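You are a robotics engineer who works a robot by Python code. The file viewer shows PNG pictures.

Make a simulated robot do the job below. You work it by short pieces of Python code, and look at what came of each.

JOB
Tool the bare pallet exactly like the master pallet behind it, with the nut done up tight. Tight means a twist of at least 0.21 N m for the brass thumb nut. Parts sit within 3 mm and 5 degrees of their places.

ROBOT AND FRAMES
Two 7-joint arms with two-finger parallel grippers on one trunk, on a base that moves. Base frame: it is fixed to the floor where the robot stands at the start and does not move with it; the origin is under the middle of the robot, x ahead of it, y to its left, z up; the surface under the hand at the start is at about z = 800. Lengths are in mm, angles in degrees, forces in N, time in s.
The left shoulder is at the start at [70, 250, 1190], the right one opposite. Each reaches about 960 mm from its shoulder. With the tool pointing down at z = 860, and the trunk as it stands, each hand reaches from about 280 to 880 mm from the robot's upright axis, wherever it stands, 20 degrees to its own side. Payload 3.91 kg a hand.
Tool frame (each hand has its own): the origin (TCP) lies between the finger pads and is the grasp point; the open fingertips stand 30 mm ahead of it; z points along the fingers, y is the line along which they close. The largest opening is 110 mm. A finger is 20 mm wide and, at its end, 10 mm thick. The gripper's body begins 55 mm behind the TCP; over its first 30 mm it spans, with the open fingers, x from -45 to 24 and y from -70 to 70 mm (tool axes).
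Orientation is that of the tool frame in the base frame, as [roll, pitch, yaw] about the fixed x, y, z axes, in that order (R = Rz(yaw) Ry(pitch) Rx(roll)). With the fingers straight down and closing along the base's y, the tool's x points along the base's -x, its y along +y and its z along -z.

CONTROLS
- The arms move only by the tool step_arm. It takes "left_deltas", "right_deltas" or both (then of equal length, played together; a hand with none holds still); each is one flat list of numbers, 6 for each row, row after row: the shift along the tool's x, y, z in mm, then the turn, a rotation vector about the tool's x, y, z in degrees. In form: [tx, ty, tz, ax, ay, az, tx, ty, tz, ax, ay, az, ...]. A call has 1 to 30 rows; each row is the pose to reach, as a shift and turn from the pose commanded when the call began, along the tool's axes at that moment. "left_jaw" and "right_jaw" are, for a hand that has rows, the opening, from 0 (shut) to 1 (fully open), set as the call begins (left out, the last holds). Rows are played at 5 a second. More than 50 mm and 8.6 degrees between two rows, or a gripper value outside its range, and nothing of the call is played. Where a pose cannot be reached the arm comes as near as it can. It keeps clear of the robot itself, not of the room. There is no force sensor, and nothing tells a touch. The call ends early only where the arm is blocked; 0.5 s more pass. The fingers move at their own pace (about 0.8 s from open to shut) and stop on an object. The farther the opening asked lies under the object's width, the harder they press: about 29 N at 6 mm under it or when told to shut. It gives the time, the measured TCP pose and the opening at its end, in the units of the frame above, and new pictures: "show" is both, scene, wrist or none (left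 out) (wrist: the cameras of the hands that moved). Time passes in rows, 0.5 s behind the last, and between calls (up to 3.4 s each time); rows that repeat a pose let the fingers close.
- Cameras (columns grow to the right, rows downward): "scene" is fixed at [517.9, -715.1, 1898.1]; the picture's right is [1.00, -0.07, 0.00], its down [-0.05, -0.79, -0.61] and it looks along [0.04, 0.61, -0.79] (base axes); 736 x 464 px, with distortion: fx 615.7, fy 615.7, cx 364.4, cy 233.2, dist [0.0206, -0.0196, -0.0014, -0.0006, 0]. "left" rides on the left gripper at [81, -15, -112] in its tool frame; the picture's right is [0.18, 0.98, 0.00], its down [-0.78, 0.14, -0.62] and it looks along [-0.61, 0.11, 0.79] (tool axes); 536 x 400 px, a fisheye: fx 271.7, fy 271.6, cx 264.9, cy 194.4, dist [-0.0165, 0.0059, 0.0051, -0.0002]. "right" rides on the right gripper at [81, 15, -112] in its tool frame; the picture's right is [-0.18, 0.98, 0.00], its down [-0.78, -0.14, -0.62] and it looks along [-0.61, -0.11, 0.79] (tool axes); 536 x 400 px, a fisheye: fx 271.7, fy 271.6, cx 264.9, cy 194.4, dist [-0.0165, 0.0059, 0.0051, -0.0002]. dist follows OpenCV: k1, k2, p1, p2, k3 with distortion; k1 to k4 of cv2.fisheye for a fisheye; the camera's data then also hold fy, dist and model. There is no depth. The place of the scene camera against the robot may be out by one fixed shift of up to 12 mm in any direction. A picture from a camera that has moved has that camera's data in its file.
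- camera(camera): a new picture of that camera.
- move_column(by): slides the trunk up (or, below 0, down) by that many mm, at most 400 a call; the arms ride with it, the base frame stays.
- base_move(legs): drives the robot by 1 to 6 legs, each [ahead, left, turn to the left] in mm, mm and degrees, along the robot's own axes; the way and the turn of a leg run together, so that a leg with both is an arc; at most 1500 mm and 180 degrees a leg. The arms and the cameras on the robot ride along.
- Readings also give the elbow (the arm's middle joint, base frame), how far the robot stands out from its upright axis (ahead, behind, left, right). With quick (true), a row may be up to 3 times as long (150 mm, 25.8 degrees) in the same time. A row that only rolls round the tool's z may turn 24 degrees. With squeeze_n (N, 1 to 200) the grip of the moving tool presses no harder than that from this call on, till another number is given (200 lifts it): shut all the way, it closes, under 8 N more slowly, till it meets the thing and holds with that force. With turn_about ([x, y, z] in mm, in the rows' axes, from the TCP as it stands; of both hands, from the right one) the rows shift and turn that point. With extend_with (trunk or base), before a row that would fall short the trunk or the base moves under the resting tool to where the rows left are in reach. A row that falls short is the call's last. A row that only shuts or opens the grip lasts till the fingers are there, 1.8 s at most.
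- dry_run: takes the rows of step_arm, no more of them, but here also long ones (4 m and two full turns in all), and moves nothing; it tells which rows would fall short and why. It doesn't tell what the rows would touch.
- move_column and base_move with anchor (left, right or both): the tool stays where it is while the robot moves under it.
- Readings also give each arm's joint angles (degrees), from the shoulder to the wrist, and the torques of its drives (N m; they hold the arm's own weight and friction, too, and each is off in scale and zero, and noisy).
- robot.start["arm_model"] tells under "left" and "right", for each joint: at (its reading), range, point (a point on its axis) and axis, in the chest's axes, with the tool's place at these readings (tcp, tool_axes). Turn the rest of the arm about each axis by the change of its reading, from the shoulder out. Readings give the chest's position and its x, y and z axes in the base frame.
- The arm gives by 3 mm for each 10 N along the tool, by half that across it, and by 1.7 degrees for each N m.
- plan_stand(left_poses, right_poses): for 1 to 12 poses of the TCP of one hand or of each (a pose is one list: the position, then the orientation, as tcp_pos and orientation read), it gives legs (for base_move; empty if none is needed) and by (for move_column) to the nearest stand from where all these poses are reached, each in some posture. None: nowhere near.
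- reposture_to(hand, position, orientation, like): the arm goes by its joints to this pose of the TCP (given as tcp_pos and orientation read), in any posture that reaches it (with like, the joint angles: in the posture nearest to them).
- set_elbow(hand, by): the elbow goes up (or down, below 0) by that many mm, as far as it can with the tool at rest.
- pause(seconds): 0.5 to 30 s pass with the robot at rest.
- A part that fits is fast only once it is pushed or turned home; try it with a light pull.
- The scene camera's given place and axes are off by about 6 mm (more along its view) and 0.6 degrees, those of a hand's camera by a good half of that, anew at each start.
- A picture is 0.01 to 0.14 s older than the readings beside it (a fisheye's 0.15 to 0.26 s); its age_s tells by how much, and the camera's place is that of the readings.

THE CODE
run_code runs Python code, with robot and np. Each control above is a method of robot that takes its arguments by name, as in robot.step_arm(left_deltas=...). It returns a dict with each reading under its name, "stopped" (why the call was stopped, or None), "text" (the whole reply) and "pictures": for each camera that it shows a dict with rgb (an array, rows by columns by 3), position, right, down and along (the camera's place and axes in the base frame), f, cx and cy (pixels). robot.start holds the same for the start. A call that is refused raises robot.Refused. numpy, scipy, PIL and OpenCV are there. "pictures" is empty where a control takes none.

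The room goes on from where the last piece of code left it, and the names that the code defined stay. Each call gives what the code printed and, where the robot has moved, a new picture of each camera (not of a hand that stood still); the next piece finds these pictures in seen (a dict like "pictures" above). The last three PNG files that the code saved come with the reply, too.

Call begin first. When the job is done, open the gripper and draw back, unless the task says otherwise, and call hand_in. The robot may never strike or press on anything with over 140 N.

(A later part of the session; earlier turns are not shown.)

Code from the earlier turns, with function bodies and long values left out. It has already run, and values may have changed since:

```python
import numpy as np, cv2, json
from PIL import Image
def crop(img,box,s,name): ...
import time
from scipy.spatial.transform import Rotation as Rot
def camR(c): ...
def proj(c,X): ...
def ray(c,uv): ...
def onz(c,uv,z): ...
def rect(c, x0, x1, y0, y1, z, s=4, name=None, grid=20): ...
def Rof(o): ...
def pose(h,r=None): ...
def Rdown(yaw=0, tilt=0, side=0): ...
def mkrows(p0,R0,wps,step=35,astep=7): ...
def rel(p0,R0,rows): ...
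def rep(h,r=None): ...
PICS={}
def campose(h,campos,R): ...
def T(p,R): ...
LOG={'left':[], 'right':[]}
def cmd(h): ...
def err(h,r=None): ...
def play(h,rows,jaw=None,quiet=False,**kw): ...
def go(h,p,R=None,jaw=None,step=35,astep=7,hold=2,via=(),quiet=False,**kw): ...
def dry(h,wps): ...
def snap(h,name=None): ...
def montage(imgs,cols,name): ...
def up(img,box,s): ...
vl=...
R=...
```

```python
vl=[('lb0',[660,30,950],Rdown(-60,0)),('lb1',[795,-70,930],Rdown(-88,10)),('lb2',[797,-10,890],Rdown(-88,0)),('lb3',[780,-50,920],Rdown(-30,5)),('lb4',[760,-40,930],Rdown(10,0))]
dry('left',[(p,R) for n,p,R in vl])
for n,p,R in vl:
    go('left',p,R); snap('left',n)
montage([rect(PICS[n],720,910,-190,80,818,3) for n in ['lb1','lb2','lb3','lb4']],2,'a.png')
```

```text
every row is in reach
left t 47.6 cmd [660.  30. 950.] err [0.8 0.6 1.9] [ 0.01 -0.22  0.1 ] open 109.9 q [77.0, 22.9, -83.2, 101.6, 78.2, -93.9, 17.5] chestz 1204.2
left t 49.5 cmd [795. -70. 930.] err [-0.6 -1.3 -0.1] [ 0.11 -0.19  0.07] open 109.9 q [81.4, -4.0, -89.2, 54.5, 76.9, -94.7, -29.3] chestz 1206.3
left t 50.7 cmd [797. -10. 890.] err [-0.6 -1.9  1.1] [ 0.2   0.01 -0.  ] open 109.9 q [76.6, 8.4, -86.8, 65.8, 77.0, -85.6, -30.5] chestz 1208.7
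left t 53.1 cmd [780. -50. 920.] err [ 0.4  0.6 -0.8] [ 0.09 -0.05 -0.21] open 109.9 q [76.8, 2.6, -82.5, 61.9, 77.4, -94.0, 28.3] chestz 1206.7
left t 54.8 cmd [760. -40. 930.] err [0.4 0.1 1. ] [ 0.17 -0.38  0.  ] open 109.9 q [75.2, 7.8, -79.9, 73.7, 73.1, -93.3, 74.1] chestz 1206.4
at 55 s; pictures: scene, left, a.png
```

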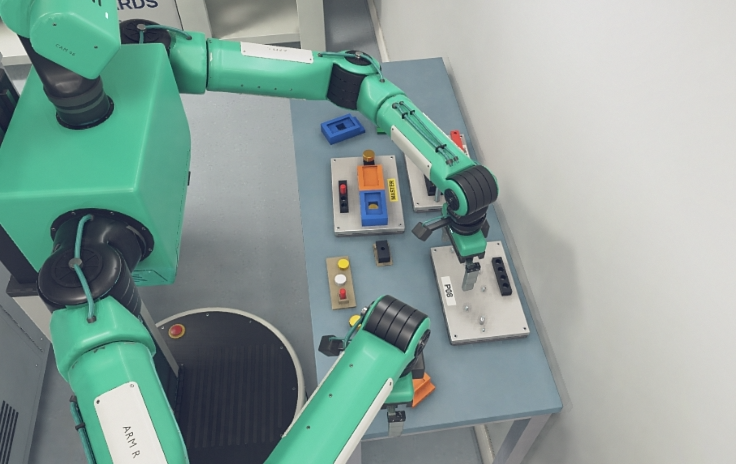

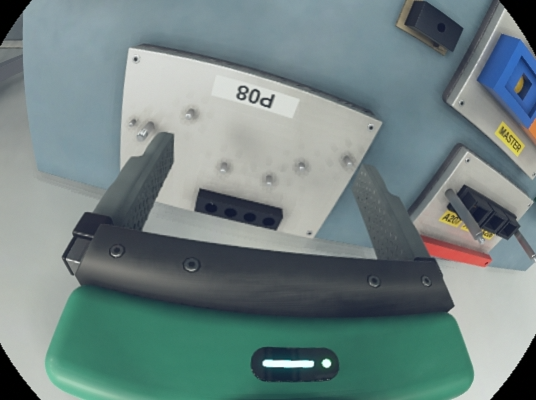

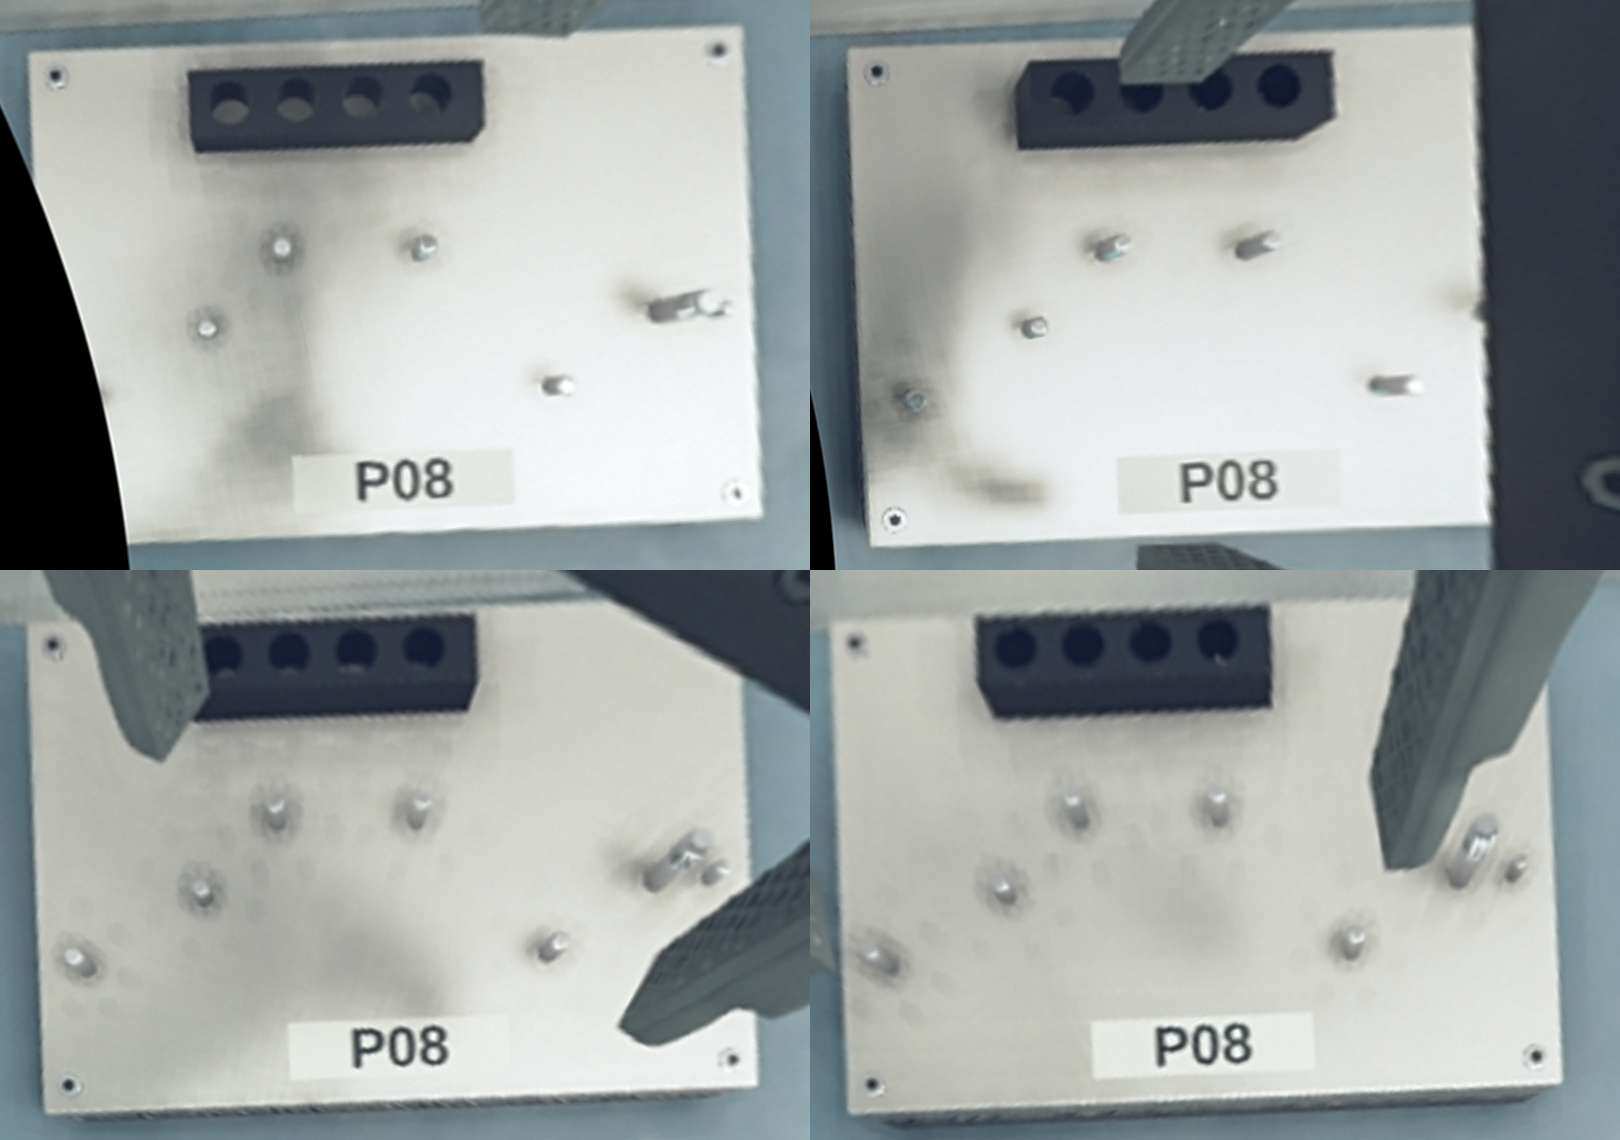

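```python
from scipy import ndimage as ndi
from scipy.optimize import least_squares
LM={'b1':[735.5,52,818],'b2':[743,-164.5,818],'b3':[888,-159.5,818],'b4':[881,57,818],
    'm1':[529,125,818],'m2':[532,344,818],'m3':[678,342,818],'m4':[675,123,818],
    'f1':[720,187,818],'f2':[718,399,818]}
def mask_grip(h,open_=True):
    m=np.zeros((400,536),np.uint8)
    if h=='right':
        poly=[(60,400),(75,290),(90,245),(132,188),(163,153),(183,178),(160,237),(380,210),(351,160),(350,123),(372,125),(402,150),(448,205),(480,340),(480,400)]
    else:
        poly=[(40,400),(60,255),(75,210),(130,155),(160,128),(178,130),(178,162),(146,228),(385,250),(348,190),(360,160),(380,162),(403,195),(455,290),(480,400)]
    cv2.fillPoly(m,[np.array(poly)],1); return m>0
GM={h:mask_grip(h) for h in ['left','right']}
def vis(c,uv,mg=4):
    u,v=uv
    if not(mg<u<536-mg and mg<v<400-mg): return False
    if np.hypot(u-265,v-194)>275: return False
    return not GM[c['hand']][int(v)-mg:int(v)+mg,int(u)-mg:int(u)+mg].any()
def gray(c): return cv2.cvtColor(c['rgb'],cv2.COLOR_RGB2GRAY).astype(float)
def screw(c,X,rad=5):
    uv=proj(c,X)[0]
    if not vis(c,uv): return None
    g=gray(c); d=np.linalg.norm(c['position']-X); s=max(0.7,1.4*272/d*0.7)
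    L=ndi.gaussian_laplace(g,s)*s*s
    u,v=int(round(uv[0])),int(round(uv[1]))
    w=L[max(v-rad,0):v+rad+1,max(u-rad,0):u+rad+1]; j,i=np.unravel_index(np.argmax(w),w.shape); j+=max(v-rad,0); i+=max(u-rad,0)
    if not(1<=j<399 and 1<=i<535): return None
    dx=(L[j,i-1]-L[j,i+1])/(2*(L[j,i-1]-2*L[j,i]+L[j,i+1])); dy=(L[j-1,i]-L[j+1,i])/(2*(L[j-1,i]-2*L[j,i]+L[j+1,i]))
    return np.array([i+dx,j+dy]),L[j,i],uv
OBS=[]; tiles=[]
for n,c in PICS.items():
    if 'hand' not in c: continue
    for k,X in LM.items():
        if np.linalg.norm(c['position']-X)>420: continue
        o=screw(c,np.array(X,float))
        if o is None: continue
        uv,q,pr=o
        M=np.array([[6,0,48-6*uv[0]],[0,6,48-6*uv[1]]],float)
        t=cv2.warpAffine(c['rgb'],M,(96,96),flags=cv2.INTER_CUBIC).copy()
        cv2.circle(t,(48,48),1,(255,0,0),-1); cv2.putText(t,f'{len(OBS)} {n} {k}',(1,10),0,0.35,(255,0,0),1); cv2.putText(t,f'{q:.0f}',(1,92),0,0.35,(255,0,0),1)
        tiles.append(t); OBS.append((n,k,uv,q))
print(len(OBS)); montage(tiles,14,'a.png')
```

```text
67
at 55 s; pictures: a.png
```

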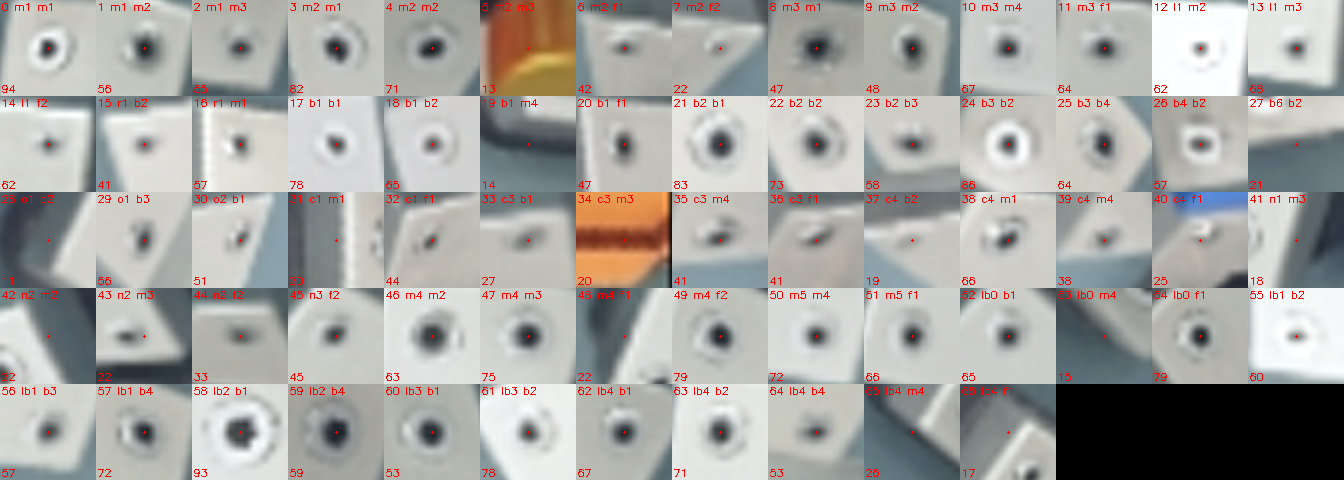

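```python
def se3(v): return T(v[:3],Rot.from_rotvec(np.radians(v[3:])).as_matrix())
def lg(M): return np.r_[M[:3,3],np.degrees(Rot.from_matrix(M[:3,:3]).as_rotvec())]
def camT(c): return T(c['position'],camR(c).T)
X0={}
for h in ['left','right']:
    L=np.array([lg(np.linalg.inv(T(c['tcp'],c['R']))@camT(c)) for c in PICS.values() if c.get('hand')==h])
    print(h,L.mean(0).round(2),L.std(0).round(2)); X0[h]=se3(np.median(L,0))
def withT(c,M):
    d=dict(c); d['position']=M[:3,3]; d['right'],d['down'],d['along']=M[:3,0],M[:3,1],M[:3,2]; return d
C0=np.array([700,0,900.])
def Amat(v): return T(C0,np.eye(3))@se3(v)@T(-C0,np.eye(3))
def bundle(OBS,LM,sig_t=0.4,sig_r=0.1,spx=0.3):
    names=sorted({o[0] for o in OBS}); keys=sorted({o[1] for o in OBS})
    nv=len(names); H=['left','right']
    def unpack(x):
        Xh={h:X0[h]@se3(x[6*i:6*i+6]) for i,h in enumerate(H)}
        A={h:Amat(x[12+6*i:18+6*i]) for i,h in enumerate(H)}
        Tk={n:T(PICS[n]['tcp'],PICS[n]['R'])@se3(x[24+6*i:30+6*i]) for i,n in enumerate(names)}
        L={k:x[24+6*nv+3*i:27+6*nv+3*i] for i,k in enumerate(keys)}
        return Xh,A,Tk,L
    w=lambda a,b: np.array([1/a]*3+[1/b]*3)
    def res(x,show=False):
        Xh,A,Tk,L=unpack(x); r=[x[0:6]*w(2.5,.35),x[6:12]*w(2.5,.35),x[12:18]*w(5,.3),x[18:24]*w(5,.3)]
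        for i,n in enumerate(names):
            c=PICS[n]; r.append(x[24+6*i:30+6*i]*w(.85,.15))
            if 'cmd' in c: r.append(lg(np.linalg.inv(A[c['hand']]@c['cmd'])@Tk[n])*w(sig_t,sig_r))
        for h in H:
            used=[PICS[n]['cmd'] for n in names if PICS[n]['hand']==h and 'cmd' in PICS[n]]
            for Cm,Me,t in LOG[h]:
                if not any(np.allclose(Cm,u) for u in used): r.append(lg(np.linalg.inv(A[h]@Cm)@Me)*w(.95,.18))
        cams={n:withT(PICS[n],Tk[n]@Xh[PICS[n]['hand']]) for n in names}
        e=np.array([proj(cams[o[0]],L[o[1]])[0]-o[2] for o in OBS])
        if show: return e
        r.append((e/np.sqrt(1+(np.linalg.norm(e,axis=1,keepdims=True)/0.8)**2)**.5).ravel()/spx)
        return np.concatenate(r)
    x=np.r_[np.zeros(24+6*nv),np.concatenate([LM[k] for k in keys])]
    s=least_squares(res,x,max_nfev=15)
    e=res(s.x,True); cov=np.linalg.pinv(s.jac.T@s.jac); sd=np.sqrt(np.diag(cov))
    print('cost',2*s.cost,'dof',len(s.fun)-len(x),'px rms',np.sqrt((e**2).mean()))
    for i,h in enumerate(H): print(h,'X',s.x[6*i:6*i+6].round(2),'sd',sd[6*i:6*i+6].round(2),'A',s.x[12+6*i:18+6*i].round(2))
    return unpack(s.x)+(e,)
good=[o for o in OBS if o[3]>40]
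Xh,A,Tk,L,e=bundle(good,LM)
for k in L: print(k,L[k].round(1))
def cal(n):
    c=PICS[n] if isinstance(n,str) else n; h=c['hand']
    if isinstance(n,str) and n in Tk: M=Tk[n]
    elif 'cmd' in c: M=A[h]@c['cmd']
    else: M=T(c['tcp'],c['R'])
    d=withT(c,M@Xh[h]); d['T']=M; return d
def detect(rad=3,dmax=400):
    OBS=[]
    for n,c in PICS.items():
        if 'hand' not in c: continue
        c=cal(n)
        for k in LM:
            X=L[k]
            if np.linalg.norm(c['position']-X)>dmax: continue
            if (c['position'][2]-X[2])/np.linalg.norm(c['position']-X)<0.55: continue
            o=screw(c,X,rad)
            if o is not None and o[1]>38: OBS.append((n,k,o[0],o[1]))
    return OBS
OBS=detect(); print(len(OBS))
Xh,A,Tk,L,e=bundle(OBS,L)
for k in L: print(k,L[k].round(1))
print([(o[0],o[1],x.round(1)) for o,x in zip(OBS,e) if np.linalg.norm(x)>0.6])
```

```text
left [  81.36  -14.61 -112.1   -31.57  -26.33   76.59] [0.59 0.84 0.81 0.07 0.09 0.08]
right [  80.91   14.32 -113.26  -27.63  -33.14   96.16] [0.86 0.85 0.63 0.07 0.09 0.07]
cost 182.66659206471263 dof 216 px rms 0.13933258748135402
left X [-1.76 -1.21  4.98 -0.12  0.15 -0.09] sd [0.72 0.68 0.64 0.13 0.14 0.09] A [ 0.04  0.25 -0.05  0.05 -0.13 -0.02]
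right X [ 2.25  3.33  1.96 -0.02  0.41 -0.35] sd [0.67 0.81 0.66 0.14 0.12 0.08] A [-2.85  0.05  0.85 -0.07 -0.04 -0.05]
b1 [738.4  51.9 823.9]
b2 [ 747.  -158.7  825.4]
b3 [ 886.7 -152.7  825.2]
b4 [879.2  57.9 822.7]
f1 [717.3 185.3 826.1]
f2 [715.  395.6 825.8]
m1 [531.5 129.  824.8]
m2 [533.6 339.6 824.8]
m3 [673.6 338.3 825.2]
m4 [671.1 128.3 826.2]
51
cost 173.1714127247188 dof 216 px rms 0.12711653301692502
left X [-1.99 -1.63  5.45 -0.14  0.18  0.02] sd [0.65 0.71 0.75 0.12 0.12 0.08] A [-0.03  0.23 -0.02  0.05 -0.13 -0.02]
right X [ 2.94  0.89  1.62 -0.53  0.32 -0.27] sd [0.78 0.99 0.85 0.2  0.16 0.1 ] A [-3.05  0.11  0.91 -0.07 -0.07 -0.06]
b1 [738.4  51.9 823.5]
b2 [ 746.7 -158.8  824.1]
b3 [ 886.4 -152.5  824.8]
b4 [879.2  57.8 822.4]
f1 [717.9 185.4 824.5]
f2 [715.6 395.2 824.3]
m1 [531.5 129.1 824.2]
m2 [533.8 339.5 824.6]
m3 [673.7 338.  824.5]
m4 [671.3 128.  825. ]
[]
at 55 s; pictures: none, as the robot has not moved
```

```python
np.set_printoptions(suppress=True,linewidth=160)
for h in ['left','right']:
    a=[];b=[];d=[]
    for n,c in PICS.items():
        if c.get('hand')==h and 'cmd' in c:
            Cm=A[h]@c['cmd']; Me=T(c['tcp'],c['R']); Ca=camT(c)@np.linalg.inv(X0[h])
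            f=lambda M,N: np.r_[N[:3,3]-M[:3,3],np.degrees(Rot.from_matrix(N[:3,:3]@M[:3,:3].T).as_rotvec())]
            a.append(f(Cm,Me)); b.append(f(Cm,Ca)); d.append(f(Me,Ca))
            print(n,a[-1].round(2),b[-1].round(2))
    print(h,np.std(a,0).round(2),np.std(b,0).round(2),np.std(d,0).round(2))
```

```text
l1 [ 0.17 -0.16 -0.12 -0.05  0.13  0.02] [ 1.21  1.5  -0.83 -0.05  0.09  0.03]
n1 [-0.19  3.15 -1.65 -0.01  0.04  0.02] [-0.85  2.79 -1.14 -0.    0.11 -0.13]
n2 [ 0.09  1.03 -1.67  0.1  -0.03 -0.25] [ 0.65 -0.   -0.3   0.03 -0.08 -0.28]
n3 [-0.65 -0.54  1.09  0.08  0.07  0.  ] [-1.64 -0.5  -0.1   0.1   0.01  0.1 ]
m4 [-0.5   0.17 -1.96  0.05 -0.07  0.02] [ 0.27 -0.45  0.17 -0.06  0.02 -0.02]
m5 [ 1.06 -1.12  0.05  0.15  0.03  0.09] [ 0.37 -0.64  0.11  0.21  0.01  0.05]
lb0 [ 0.94  0.4   1.99 -0.04 -0.09  0.12] [-0.55 -0.67  1.07 -0.15 -0.07  0.01]
lb1 [-0.47 -1.47 -0.23  0.06 -0.06  0.08] [-0.17 -1.13  0.21  0.03 -0.09  0.03]
lb2 [-0.58 -2.1   0.91  0.15  0.14  0.02] [-0.41 -2.8   1.53  0.17  0.01  0.02]
lb3 [ 0.5   0.42 -0.92  0.04  0.08 -0.19] [-0.18 -0.06 -1.01  0.01  0.21 -0.14]
lb4 [ 0.52 -0.08  0.92  0.12 -0.25  0.02] [ 0.78  0.71  0.46  0.2  -0.18  0.15]
left [0.58 1.33 1.24 0.07 0.11 0.11] [0.78 1.38 0.79 0.11 0.1  0.12] [0.77 0.8  0.95 0.06 0.07 0.08]
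r1 [ 3.35 -0.4  -0.95  0.07  0.07  0.06] [ 1.96  0.61 -0.94 -0.04  0.07  0.03]
b1 [ 0.67 -0.98 -0.19 -0.02 -0.23  0.19] [ 0.74  0.05 -0.11  0.01 -0.19  0.22]
b2 [ 0.61  0.57 -0.87 -0.22 -0.23  0.04] [ 0.86  0.26 -0.35 -0.22 -0.2   0.12]
b3 [ 0.08  0.08  1.14  0.08  0.21 -0.02] [-0.63  0.11  0.4   0.03  0.17  0.1 ]
b4 [ 0.87 -0.23 -0.54 -0.13  0.26  0.02] [-1.16 -0.77  0.59 -0.21  0.23 -0.06]
b5 [ 0.29 -0.57 -1.01 -0.02 -0.03  0.06] [ 1.07 -0.09 -0.15 -0.02 -0.11  0.04]
b6 [-0.47 -0.45  0.52 -0.02 -0.22  0.09] [ 0.36  1.52  0.83 -0.1  -0.36  0.08]
o1 [ 0.37  0.22 -0.71  0.05 -0.07 -0.35] [ 0.44  0.32 -0.95  0.05 -0.05 -0.23]
o2 [-1.37  0.35 -0.19  0.17  0.17  0.36] [-0.79  0.61  1.18  0.14  0.05  0.33]
c1 [ 0.71  1.65 -0.03  0.07 -0.03  0.06] [-1.53  0.69 -0.15  0.15  0.05  0.09]
c2 [-0.5  -0.98  0.82 -0.03  0.17  0.17] [-0.42 -0.69  0.52 -0.16  0.09  0.09]
c3 [-0.49 -0.42 -0.35  0.07 -0.13 -0.14] [-0.54 -0.35  0.32  0.17 -0.17 -0.09]
c4 [-1.39  1.89  1.03  0.07 -0.03 -0.04] [-0.74  1.07  1.45  0.07 -0.01 -0.05]
r2 [-0.26 -0.75  0.68  0.07  0.07  0.16] [-0.61 -0.44  1.32  0.02 -0.05  0.19]
right [1.13 0.85 0.73 0.1  0.16 0.16] [0.95 0.64 0.74 0.12 0.15 0.14] [0.96 0.75 0.57 0.07 0.06 0.06]
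at 55 s; pictures: none, as the robot has not moved
```

```python
def meanT(Ms):
    return T(np.mean([M[:3,3] for M in Ms],0),Rot.from_matrix([M[:3,:3] for M in Ms]).mean().as_matrix())
XN={h:meanT([np.linalg.inv(T(c['tcp'],c['R']))@camT(c) for c in PICS.values() if c.get('hand')==h]) for h in ['left','right']}
print({h:lg(XN[h]).round(2) for h in XN})
def measT(c): return meanT([T(c['tcp'],c['R']),camT(c)@np.linalg.inv(XN[c['hand']])])
def cal(n):
    c=PICS[n] if isinstance(n,str) else n; h=c['hand']
    M=Tk[n] if isinstance(n,str) and n in Tk else measT(c)
    d=withT(c,M@Xh[h]); d['T']=M; return d
def tri(obs):
    Am=np.zeros((3,3)); b=np.zeros(3); Ls=[]
    for n,uv in obs:
        c=cal(n); v=ray(c,uv)[0]; Pm=np.eye(3)-np.outer(v,v); Am+=Pm; b+=Pm@c['position']; Ls.append((Pm,c['position']))
    X=np.linalg.solve(Am,b); return X,[round(float(np.linalg.norm(Pm@(X-p))),2) for Pm,p in Ls]
def cuv(x,y,box,s): return np.array([box[0]+(x+.5)/s-.5,box[1]+(y+.5)/s-.5])
B=(90,20)
print('orange top corner',tri([('m1',cuv(875,470,B,4)),('m2',cuv(886,573,B,4)),('m3',cuv(1156,391,B,4))]))
print('blue top corner',tri([('m1',cuv(147,369,B,4)),('m2',cuv(98,458,B,4)),('m3',cuv(431,243,B,4))]))
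print('joint',tri([('m1',cuv(513,408,B,4)),('m2',cuv(494,508,B,4)),('m3',cuv(829,310,B,4))]))
print('toe',tri([('m1',cuv(920,467,B,4)),('m2',cuv(951,524,B,4)),('m3',cuv(1175,402,B,4))]))
print('peg',tri([('m1',cuv(586,243,B,4)),('m2',cuv(549,400,B,4)),('m3',cuv(914,150,B,4))]))
print('nut',tri([('m1',cuv(966,632,B,4)),('m2',cuv(954,718,B,4)),('m3',cuv(1247,545,B,4))]))
print('strip',tri([('m1',cuv(362,172,B,4)),('m2',cuv(276,247,B,4)),('m3',cuv(668,73,B,4))]))
print('pallet',tri([('m1',cuv(186,103,B,4)),('m2',cuv(48,129,B,4)),('m3',cuv(459,4,B,4))]))
rect(cal('m3'),515,690,110,360,854,5.5,'a.png',10)
rect(cal('lb1'),725,900,-175,75,833,5.5,'b.png',10)
```

```text
{'left': array([  81.36,  -14.61, -112.1 ,  -31.57,  -26.33,   76.59]), 'right': array([  80.91,   14.32, -113.26,  -27.63,  -33.14,   96.16])}
orange top corner (array([585.76473283, 291.8417279 , 849.43385384]), [0.35, 0.44, 0.38])
blue top corner (array([584.86002057, 130.51372846, 848.9555033 ]), [0.08, 0.17, 0.21])
joint (array([585.46342596, 214.47842833, 848.8146884 ]), [0.53, 0.37, 0.35])
toe (array([585.7596515 , 306.47253125, 832.89044317]), [0.44, 0.19, 0.37])
peg (array([548.73722596, 224.41602211, 856.19038777]), [0.23, 0.01, 0.24])
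nut (array([614.62189652, 316.66400628, 862.05287113]), [0.37, 1.07, 1.08])
strip (array([538.175592  , 172.40624104, 837.14571565]), [0.3, 0.22, 0.16])
pallet (array([523.05903649, 121.09275317, 822.68629854]), [0.21, 0.23, 0.14])
at 55 s; pictures: a.png, b.png
```

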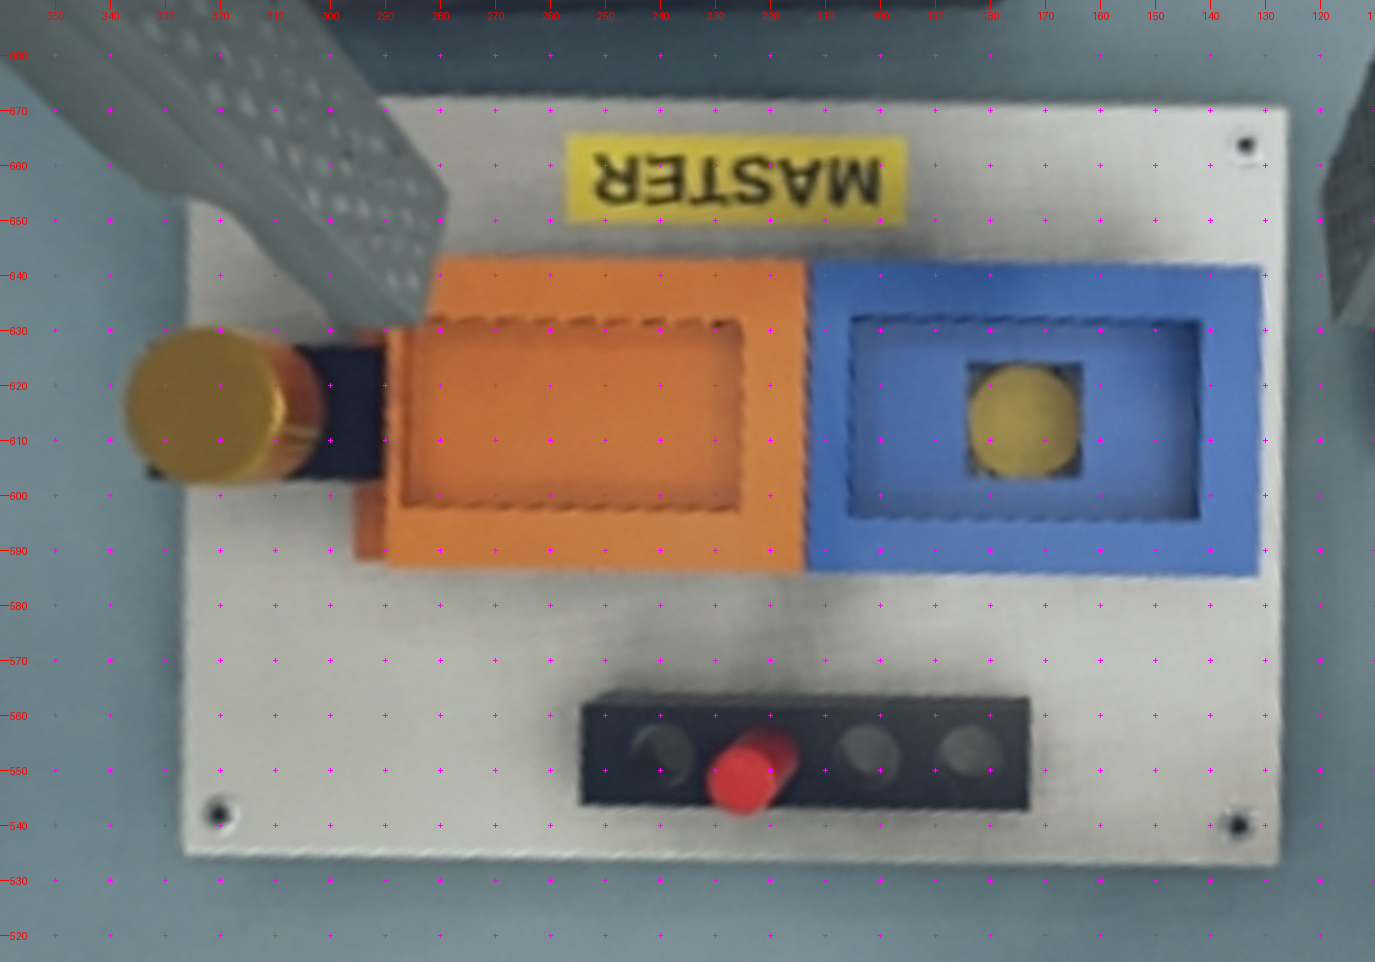

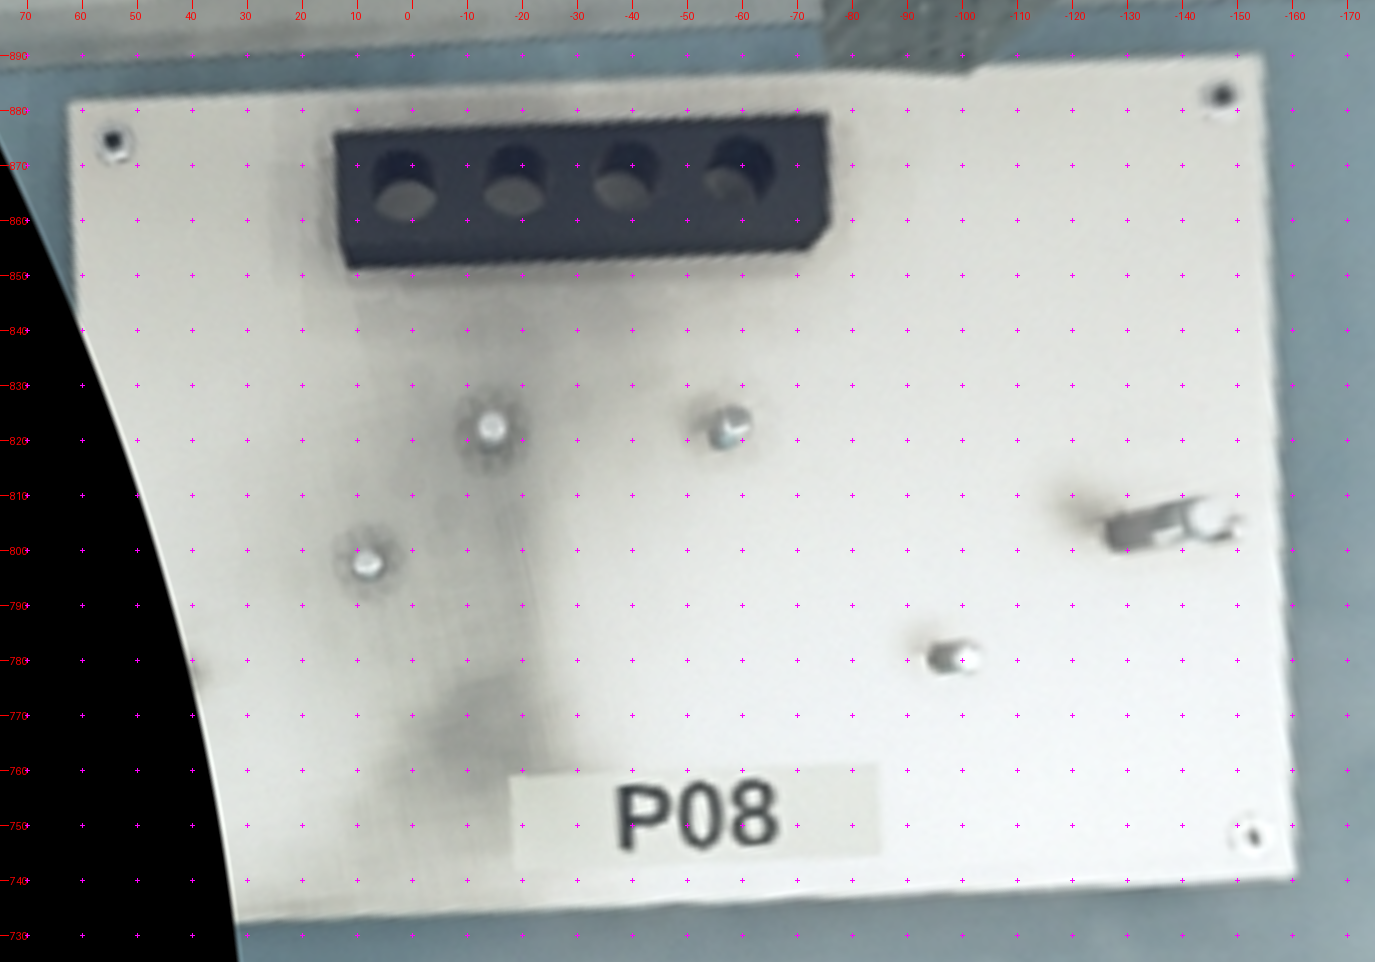

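```python
def Tz(x,y,z,yaw): return T([x,y,z],Rot.from_euler('z',yaw,degrees=True).as_matrix())
def seg(a,b,n,m=0.08):
    a=np.array(a,float); b=np.array(b,float); t=np.linspace(m,1-m,n)[:,None]
    d=(b-a)/np.linalg.norm(b-a); return np.c_[a+(b-a)*t,np.tile(d,(n,1))]
def rec(u0,u1,v0,v1,w,nu=10,nv=6,sides='abcd'):
    S={'a':seg((u0,v0,w),(u1,v0,w),nu),'b':seg((u1,v0,w),(u1,v1,w),nv),'c':seg((u1,v1,w),(u0,v1,w),nu),'d':seg((u0,v1,w),(u0,v0,w),nv)}
    return np.vstack([S[s] for s in sides])
def circ(u,v,w,r,n=12):
    a=np.arange(n)*2*np.pi/n+.1; return np.c_[u+r*np.cos(a),v+r*np.sin(a),np.full(n,w),-np.sin(a),np.cos(a),np.zeros(n)]
def xf(M,S): return np.c_[S[:,:3]@M[:3,:3].T+M[:3,3],S[:,3:]@M[:3,:3].T]
def box(M,u0,u1,v0,v1,w0,w1): return (np.linalg.inv(M),np.array([u0,v0,w0],float),np.array([u1,v1,w1],float))
def occl(cp,X,boxes,sh=0.7):
    o=np.zeros(len(X),bool)
    for Mi,lo,hi in boxes:
        a=Mi[:3,:3]@cp+Mi[:3,3]; b=X@Mi[:3,:3].T+Mi[:3,3]; d=b-a; d[np.abs(d)<1e-9]=1e-9
        t0=(lo+sh-a)/d; t1=(hi-sh-a)/d
        tn=np.minimum(t0,t1).max(1); tf=np.maximum(t0,t1).min(1)
        o|=(tn<tf)&(tn<1)&(tf>0)
    return o
GMd={h:ndi.binary_dilation(GM[h],iterations=2) for h in GM}
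def findedges(c,S,boxes,rad,mask=None,dmax=340,thr=6,minel=0.35):
    X=S[:,:3]; uv=proj(c,X); t=proj(c,X+S[:,3:]*0.5)-uv; t/=np.linalg.norm(t,axis=1,keepdims=True)+1e-12; nr=np.c_[-t[:,1],t[:,0]]
    dist=np.linalg.norm(X-c['position'],axis=1)
    ok=(uv[:,0]>5)&(uv[:,0]<530)&(uv[:,1]>4)&(uv[:,1]<394)&(np.hypot(uv[:,0]-265,uv[:,1]-194)<265)&(dist<dmax)&((c['position'][2]-X[:,2])/dist>minel)
    m=GMd[c['hand']] if mask is None else mask
    ii=np.where(ok)[0]; ok[ii]&=~m[uv[ii,1].astype(int),uv[ii,0].astype(int)]
    ok&=~occl(c['position'],X,boxes)
    ii=np.where(ok)[0]
    if len(ii)==0: return ii,np.zeros((0,2)),np.zeros((0,2)),np.zeros(0)
    s=np.arange(-rad-1.5,rad+1.51,0.25); img=c['rgb'].astype(np.float32); prof=0
    for k in (-1.5,-.75,0,.75,1.5):
        pp=(uv[ii,None,:]+s[None,:,None]*nr[ii,None,:]+k*t[ii,None,:]).astype(np.float32)
        prof=prof+cv2.remap(img,pp[...,0],pp[...,1],cv2.INTER_CUBIC)/5
    g=np.linalg.norm(ndi.gaussian_filter1d(prof,2.0,axis=1,order=1),axis=2)*4/np.sqrt(3)
    pk=(g[:,1:-1]>=g[:,:-2])&(g[:,1:-1]>g[:,2:])&(np.abs(s[1:-1])<=rad)[None]
    sc=np.where(pk,np.sqrt(g[:,1:-1])*np.exp(-0.5*(s[1:-1]/(rad*0.7))**2),0); j=sc.argmax(1)+1; a=np.arange(len(ii))
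    gm=g[a,j]; den=g[a,j-1]-2*gm+g[a,j+1]; off=s[j]+0.25*np.where(den<0,(g[a,j-1]-g[a,j+1])/(2*np.minimum(den,-1e-9)),0)
    k=(sc.max(1)>0)&(gm>thr)
    return ii[k],(uv[ii]+off[:,None]*nr[ii])[k],nr[ii][k],gm[k]
def overlay(c,S,boxes,bx=(90,0,450,260),s=4,E=None):
    im=up(c['rgb'],bx,s).copy(); uv=proj(c,S[:,:3]); o=occl(c['position'],S[:,:3],boxes)
    f=lambda p:(int(round(((p[0]-bx[0]+.5)*s-.5)*8)),int(round(((p[1]-bx[1]+.5)*s-.5)*8)))
    for p,oo in zip(uv,o):
        if not oo and np.all(np.abs(p)<2000): cv2.circle(im,f(p),11,(255,0,255),-1,cv2.LINE_AA,3)
    if E is not None:
        for p in E: cv2.circle(im,f(p),8,(0,255,0),-1,cv2.LINE_AA,3)
    return im
G=dict(pz=823.,PL=113.,PW=78.,mx=602.5,my=233.6,ma=89.5,bx=812.7,by=-50.4,ba=-88.,fx=786.6,fy=291.2,fa=90.6,
  s0=-61.5,s1=25.5,sv0=44.5,sv1=64.5,sw=14.,h0=-50.,hp=20.,hv=54.5,hr=5.7,
  Bu=-61.,Bv=-11.5,BL=42.,BW=29.,BH=26.,Bpl=32.,Bpw=18.5,Bpu=0.,Bwin=10.5,Bwz=20.,Bt=57.,Bth=10.,
  Ou=19.5,Ov=-11.5,OL=38.5,Opl=31.5,Opw=17.3,Opu=3.5,Ot=53.5,
  tz=800.,nbx=548.,nby=464.,nba=22.,nox=640.,noy=-235.,noa=-55.,scr=1.,su=105.,sv=70.)
def blueS(g):
    return np.vstack([rec(-g['BL'],g['BL'],-g['BW'],g['BW'],g['BH'],10,7),rec(g['Bpu']-g['Bpl'],g['Bpu']+g['Bpl'],-g['Bpw'],g['Bpw'],g['BH'],7,4),rec(g['Bpu']-g['Bwin'],g['Bpu']+g['Bwin'],-g['Bwin'],g['Bwin'],g['Bwz'],3,3),seg((g['Bt'],-g['BW'],g['Bth']),(g['Bt'],g['BW'],g['Bth']),6)])
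def orangeS(g):
    return np.vstack([rec(-g['OL'],g['OL'],-g['BW'],g['BW'],g['BH'],10,7),rec(g['Opu']-g['Opl'],g['Opu']+g['Opl'],-g['Opw'],g['Opw'],g['BH'],7,4),seg((g['Ot'],-g['BW'],g['Bth']),(g['Ot'],g['BW'],g['Bth']),6)])
def blueB(g,M): return [box(M,-g['BL'],g['BL'],-g['BW'],g['BW'],0,g['Bwz']),box(M,0,g['Bt'],-g['BW'],g['BW'],0,g['Bth']),box(M,g['Bpl'],g['BL'],-g['BW'],g['BW'],0,g['BH']),box(M,-g['BL'],-g['Bpl'],-g['BW'],g['BW'],0,g['BH']),box(M,-g['BL'],g['BL'],g['Bpw'],g['BW'],0,g['BH']),box(M,-g['BL'],g['BL'],-g['BW'],-g['Bpw'],0,g['BH'])]
def orangeB(g,M): return [box(M,-g['OL'],g['OL'],-g['BW'],g['BW'],0,g['BH']),box(M,0,g['Ot'],-g['BW'],g['BW'],0,g['Bth'])]
def palS(g,holes=True):
    S=[rec(-g['PL'],g['PL'],-g['PW'],g['PW'],0,18,12),rec(g['s0'],g['s1'],g['sv0'],g['sv1'],g['sw'],9,3)]
    if holes: S+=[circ(g['h0']+i*g['hp'],g['hv'],g['sw'],g['hr'],8) for i in range(4)]
    return np.vstack(S)
def frames(g):
    Mm=Tz(g['mx'],g['my'],g['pz'],g['ma']); Mb=Tz(g['bx'],g['by'],g['pz'],g['ba']); Mf=Tz(g['fx'],g['fy'],g['pz'],g['fa'])
    return dict(m=Mm,b=Mb,f=Mf,mb=Mm@Tz(g['Bu'],g['Bv'],0,0),mo=Mm@Tz(g['Ou'],g['Ov'],0,0),nb=Tz(g['nbx'],g['nby'],g['tz'],g['nba']),no=Tz(g['nox'],g['noy'],g['tz'],g['noa']))
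def world(g):
    F=frames(g)
    return np.vstack([xf(F['m'],palS(g)),xf(F['b'],palS(g)),xf(F['mb'],blueS(g)),xf(F['mo'],orangeS(g)),xf(F['nb'],blueS(g)),xf(F['no'],orangeS(g))])
def worldB(g):
    F=frames(g)
    return blueB(g,F['mb'])+orangeB(g,F['mo'])+blueB(g,F['nb'])+orangeB(g,F['no'])+[box(F['m'],55,108,-26,3,0,26),box(F['m'],65,99,-28,5,0,41),box(F['m'],-18,-2,47,62,0,35)]+[box(F[k],g['s0'],g['s1'],g['sv0'],g['sv1'],0,g['sw']) for k in 'mb']
montage([rect(cal('n1'),490,620,400,530,826,5,'t.png',10)*0+np.array(Image.open('t.png')),rect(cal('o1'),575,705,-300,-170,826,5,'t.png',10)*0+np.array(Image.open('t.png'))],2,'a.png')
```

```text
at 55 s; pictures: t.png, a.png
```

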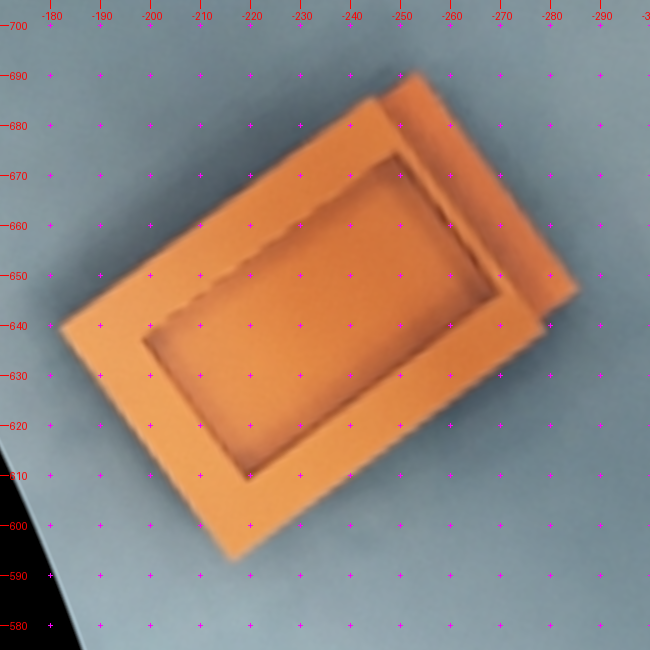

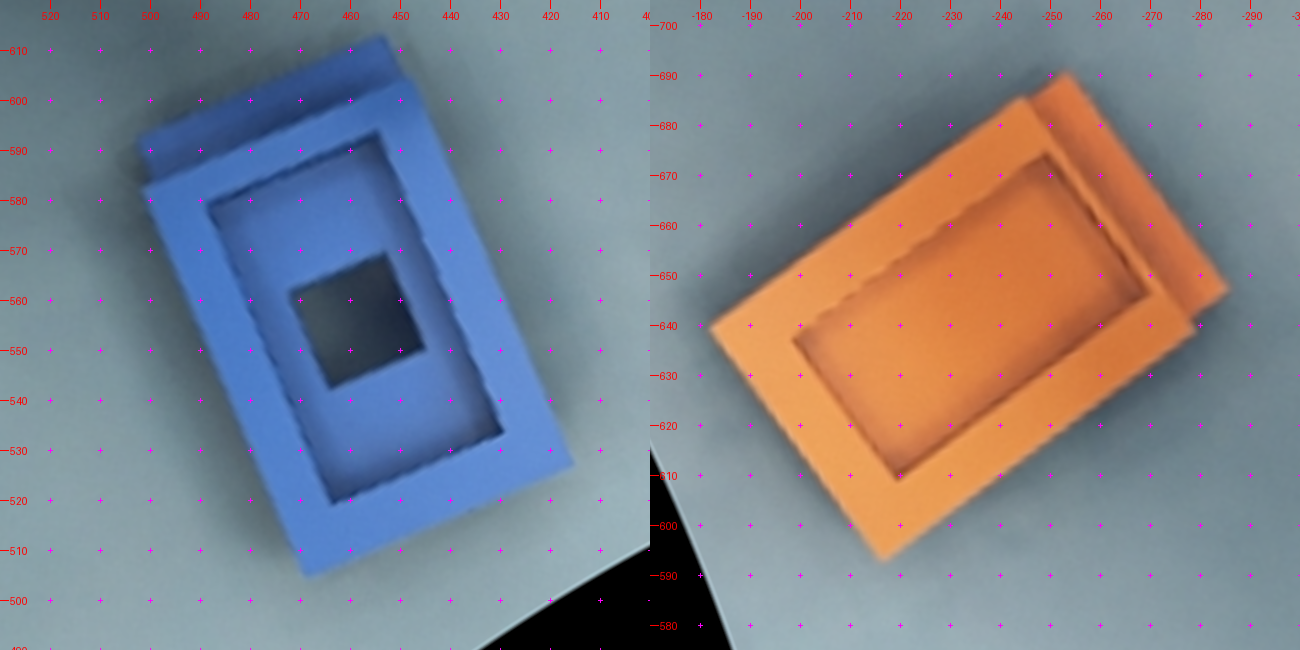

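```python
G.update(nbx=555.,nby=458.8,nba=22.5,nox=639.5,noy=-230.6,noa=-53.7,tz=801.)
SCR={'b1':('b',-1,-1),'b2':('b',1,-1),'b3':('b',1,1),'b4':('b',-1,1),'m1':('m',-1,1),'m2':('m',1,1),'m3':('m',1,-1),'m4':('m',-1,-1),'f1':('f',-1,1),'f2':('f',1,1)}
def screws(g):
    F=frames(g); return {k:(F[f]@[a*g['su'],b*g['sv'],g['scr'],1])[:3] for k,(f,a,b) in SCR.items()}
VN=[n for n,c in PICS.items() if 'hand' in c and n not in('l0','r0','r2')]
XV={h:lg(np.linalg.inv(XN[h])@Xh[h]) for h in XN}
PV={n:lg(np.linalg.inv(measT(PICS[n]))@(Tk[n] if n in Tk else measT(PICS[n]))) for n in VN}
MT={n:measT(PICS[n]) for n in VN}
wv=lambda a,b: np.array([1/a]*3+[1/b]*3)
def rob(e,k): return np.sign(e)*k*np.sqrt(np.log1p((e/k)**2))
def gfit(rad):
    global G,Xh,Tk
    keys=list(G); H=['left','right']; S=world(G); Bx=worldB(G); E={}
    for n in VN:
        c=withT(PICS[n],MT[n]@se3(PV[n])@XN[PICS[n]['hand']]@se3(XV[PICS[n]['hand']])); E[n]=findedges(c,S,Bx,rad)
    g0=np.array([G[k] for k in keys]); ng=len(keys)
    SO={n:[o for o in OBS if o[0]==n] for n in VN}
    def vres(n,S,sc,xv,pv):
        h=PICS[n]['hand']; c=withT(PICS[n],MT[n]@se3(pv)@XN[h]@se3(xv)); i,uv,nr,gm=E[n]
        r=[pv*wv(.45,.06)]
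        if len(i): r.append(rob(((proj(c,S[i,:3])-uv)*nr).sum(1),0.35)/0.5)
        for o in SO[n]: r.append(rob(proj(c,sc[o[1]])[0]-o[2],0.5)/0.25)
        return np.concatenate(r)
    x=np.r_[g0,XV['left'],XV['right'],np.concatenate([PV[n] for n in VN])]
    def res(x):
        g=dict(zip(keys,x[:ng])); S=world(g); sc=screws(g)
        r=[(x[:ng]-g0)/5,x[ng:ng+6]*wv(3,.35),x[ng+6:ng+12]*wv(3,.35)]
        for k,n in enumerate(VN):
            o=ng+(0 if PICS[n]['hand']=='left' else 6); r.append(vres(n,S,sc,x[o:o+6],x[ng+12+6*k:ng+18+6*k]))
        return r
    for it in range(4):
        rl=res(x); r=np.concatenate(rl); ofs=np.cumsum([0]+[len(a) for a in rl]); J=np.zeros((len(r),len(x))); eps=1e-3
        for j in range(ng+12):
            y=x.copy(); y[j]+=eps; J[:,j]=(np.concatenate(res(y))-r)/eps
        for j in range(6):
            y=x.copy(); y[ng+12+j::6]+=eps; d=(np.concatenate(res(y))-r)/eps
            for k in range(len(VN)): J[ofs[3+k]:ofs[4+k],ng+12+6*k+j]=d[ofs[3+k]:ofs[4+k]]
        dx=np.linalg.solve(J.T@J,-J.T@r); st=1.
        while st>0.05 and (np.concatenate(res(x+st*dx))**2).sum()>(r**2).sum(): st/=2
        x=x+st*dx
    sd=np.sqrt(np.diag(np.linalg.inv(J.T@J)))
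    G=dict(zip(keys,x[:ng])); XV['left']=x[ng:ng+6]; XV['right']=x[ng+6:ng+12]
    for k,n in enumerate(VN): PV[n]=x[ng+12+6*k:ng+18+6*k]
    Xh={h:XN[h]@se3(XV[h]) for h in H}; Tk={n:MT[n]@se3(PV[n]) for n in VN}
    print('rad',rad,'n',len(r),'cost',(r**2).sum().round(0)); return dict(zip(keys,sd[:ng])),sd[ng:ng+12],E
t0=time.time()
for rad in (3,2,1.5,1.2): SD,sx,E=gfit(rad)
print(time.time()-t0)
print({k:(round(G[k],2),round(SD[k],2)) for k in G}); print(XV,sx.round(2)); print(np.std(list(PV.values()),0).round(2))
montage([overlay(cal(n),world(G),worldB(G),(110,0,430,240),2.5) for n in ['m2','m4','b2','o2']],2,'a.png')
```

```text
rad 3 n 3253 cost 725.0
rad 2 n 3240 cost 566.0
rad 1.5 n 3221 cost 532.0
rad 1.2 n 3210 cost 516.0
12.17694354057312
{'pz': (np.float64(822.5), np.float64(0.41)), 'PL': (np.float64(113.81), np.float64(0.07)), 'PW': (np.float64(78.7), np.float64(0.05)), 'mx': (np.float64(602.0), np.float64(0.18)), 'my': (np.float64(233.89), np.float64(0.18)), 'ma': (np.float64(89.41), np.float64(0.04)), 'bx': (np.float64(812.31), np.float64(0.17)), 'by': (np.float64(-50.55), np.float64(0.18)), 'ba': (np.float64(-87.65), np.float64(0.04)), 'fx': (np.float64(786.38), np.float64(0.24)), 'fy': (np.float64(291.59), np.float64(0.25)), 'fa': (np.float64(90.68), np.float64(0.08)), 's0': (np.float64(-61.86), np.float64(0.11)), 's1': (np.float64(26.01), np.float64(0.09)), 'sv0': (np.float64(44.1), np.float64(0.09)), 'sv1': (np.float64(63.95), np.float64(0.07)), 'sw': (np.float64(14.85), np.float64(0.09)), 'h0': (np.float64(-49.91), np.float64(0.09)), 'hp': (np.float64(20.01), np.float64(0.04)), 'hv': (np.float64(54.02), np.float64(0.06)), 'hr': (np.float64(6.14), np.float64(0.03)), 'Bu': (np.float64(-61.7), np.float64(0.08)), 'Bv': (np.float64(-12.01), np.float64(0.06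)), 'BL': (np.float64(42.22), np.float64(0.05)), 'BW': (np.float64(29.01), np.float64(0.03)), 'BH': (np.float64(26.86), np.float64(0.09)), 'Bpl': (np.float64(32.65), np.float64(0.06)), 'Bpw': (np.float64(18.79), np.float64(0.04)), 'Bpu': (np.float64(1.83), np.float64(0.06)), 'Bwin': (np.float64(10.93), np.float64(0.05)), 'Bwz': (np.float64(20.98), np.float64(0.13)), 'Bt': (np.float64(57.32), np.float64(0.18)), 'Bth': (np.float64(10.74), np.float64(0.27)), 'Ou': (np.float64(19.46), np.float64(0.07)), 'Ov': (np.float64(-12.01), np.float64(0.06)), 'OL': (np.float64(38.76), np.float64(0.05)), 'Opl': (np.float64(31.67), np.float64(0.06)), 'Opw': (np.float64(17.76), np.float64(0.05)), 'Opu': (np.float64(4.65), np.float64(0.08)), 'Ot': (np.float64(53.57), np.float64(0.14)), 'tz': (np.float64(800.02), np.float64(0.43)), 'nbx': (np.float64(553.37), np.float64(0.25)), 'nby': (np.float64(459.2), np.float64(0.25)), 'nba': (np.float64(22.8), np.float64(0.1)), 'nox': (np.float64(638.92), np.float64(0.22)), 'noy': (np.float64(-229.42), np.float64(0.23)), 'noa': (np.float64(-53.66), np.float64(0.11)), 'scr': (np.float64(1.63), np.float64(0.09)), 'su': (np.float64(105.08), np.float64(0.07)), 'sv': (np.float64(70.04), np.float64(0.06))}
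{'left': array([-1.76584577, -2.73577135,  4.88120171, -0.24212323,  0.13554493, -0.06867524]), 'right': array([ 3.25441884,  1.9556209 ,  2.60230242, -0.02896561,  0.22993735, -0.25225368])} [0.23 0.32 0.4  0.04 0.04 0.03 0.25 0.37 0.37 0.05 0.04 0.04]
[0.43 0.48 0.59 0.04 0.03 0.04]
at 55 s; pictures: a.png
```

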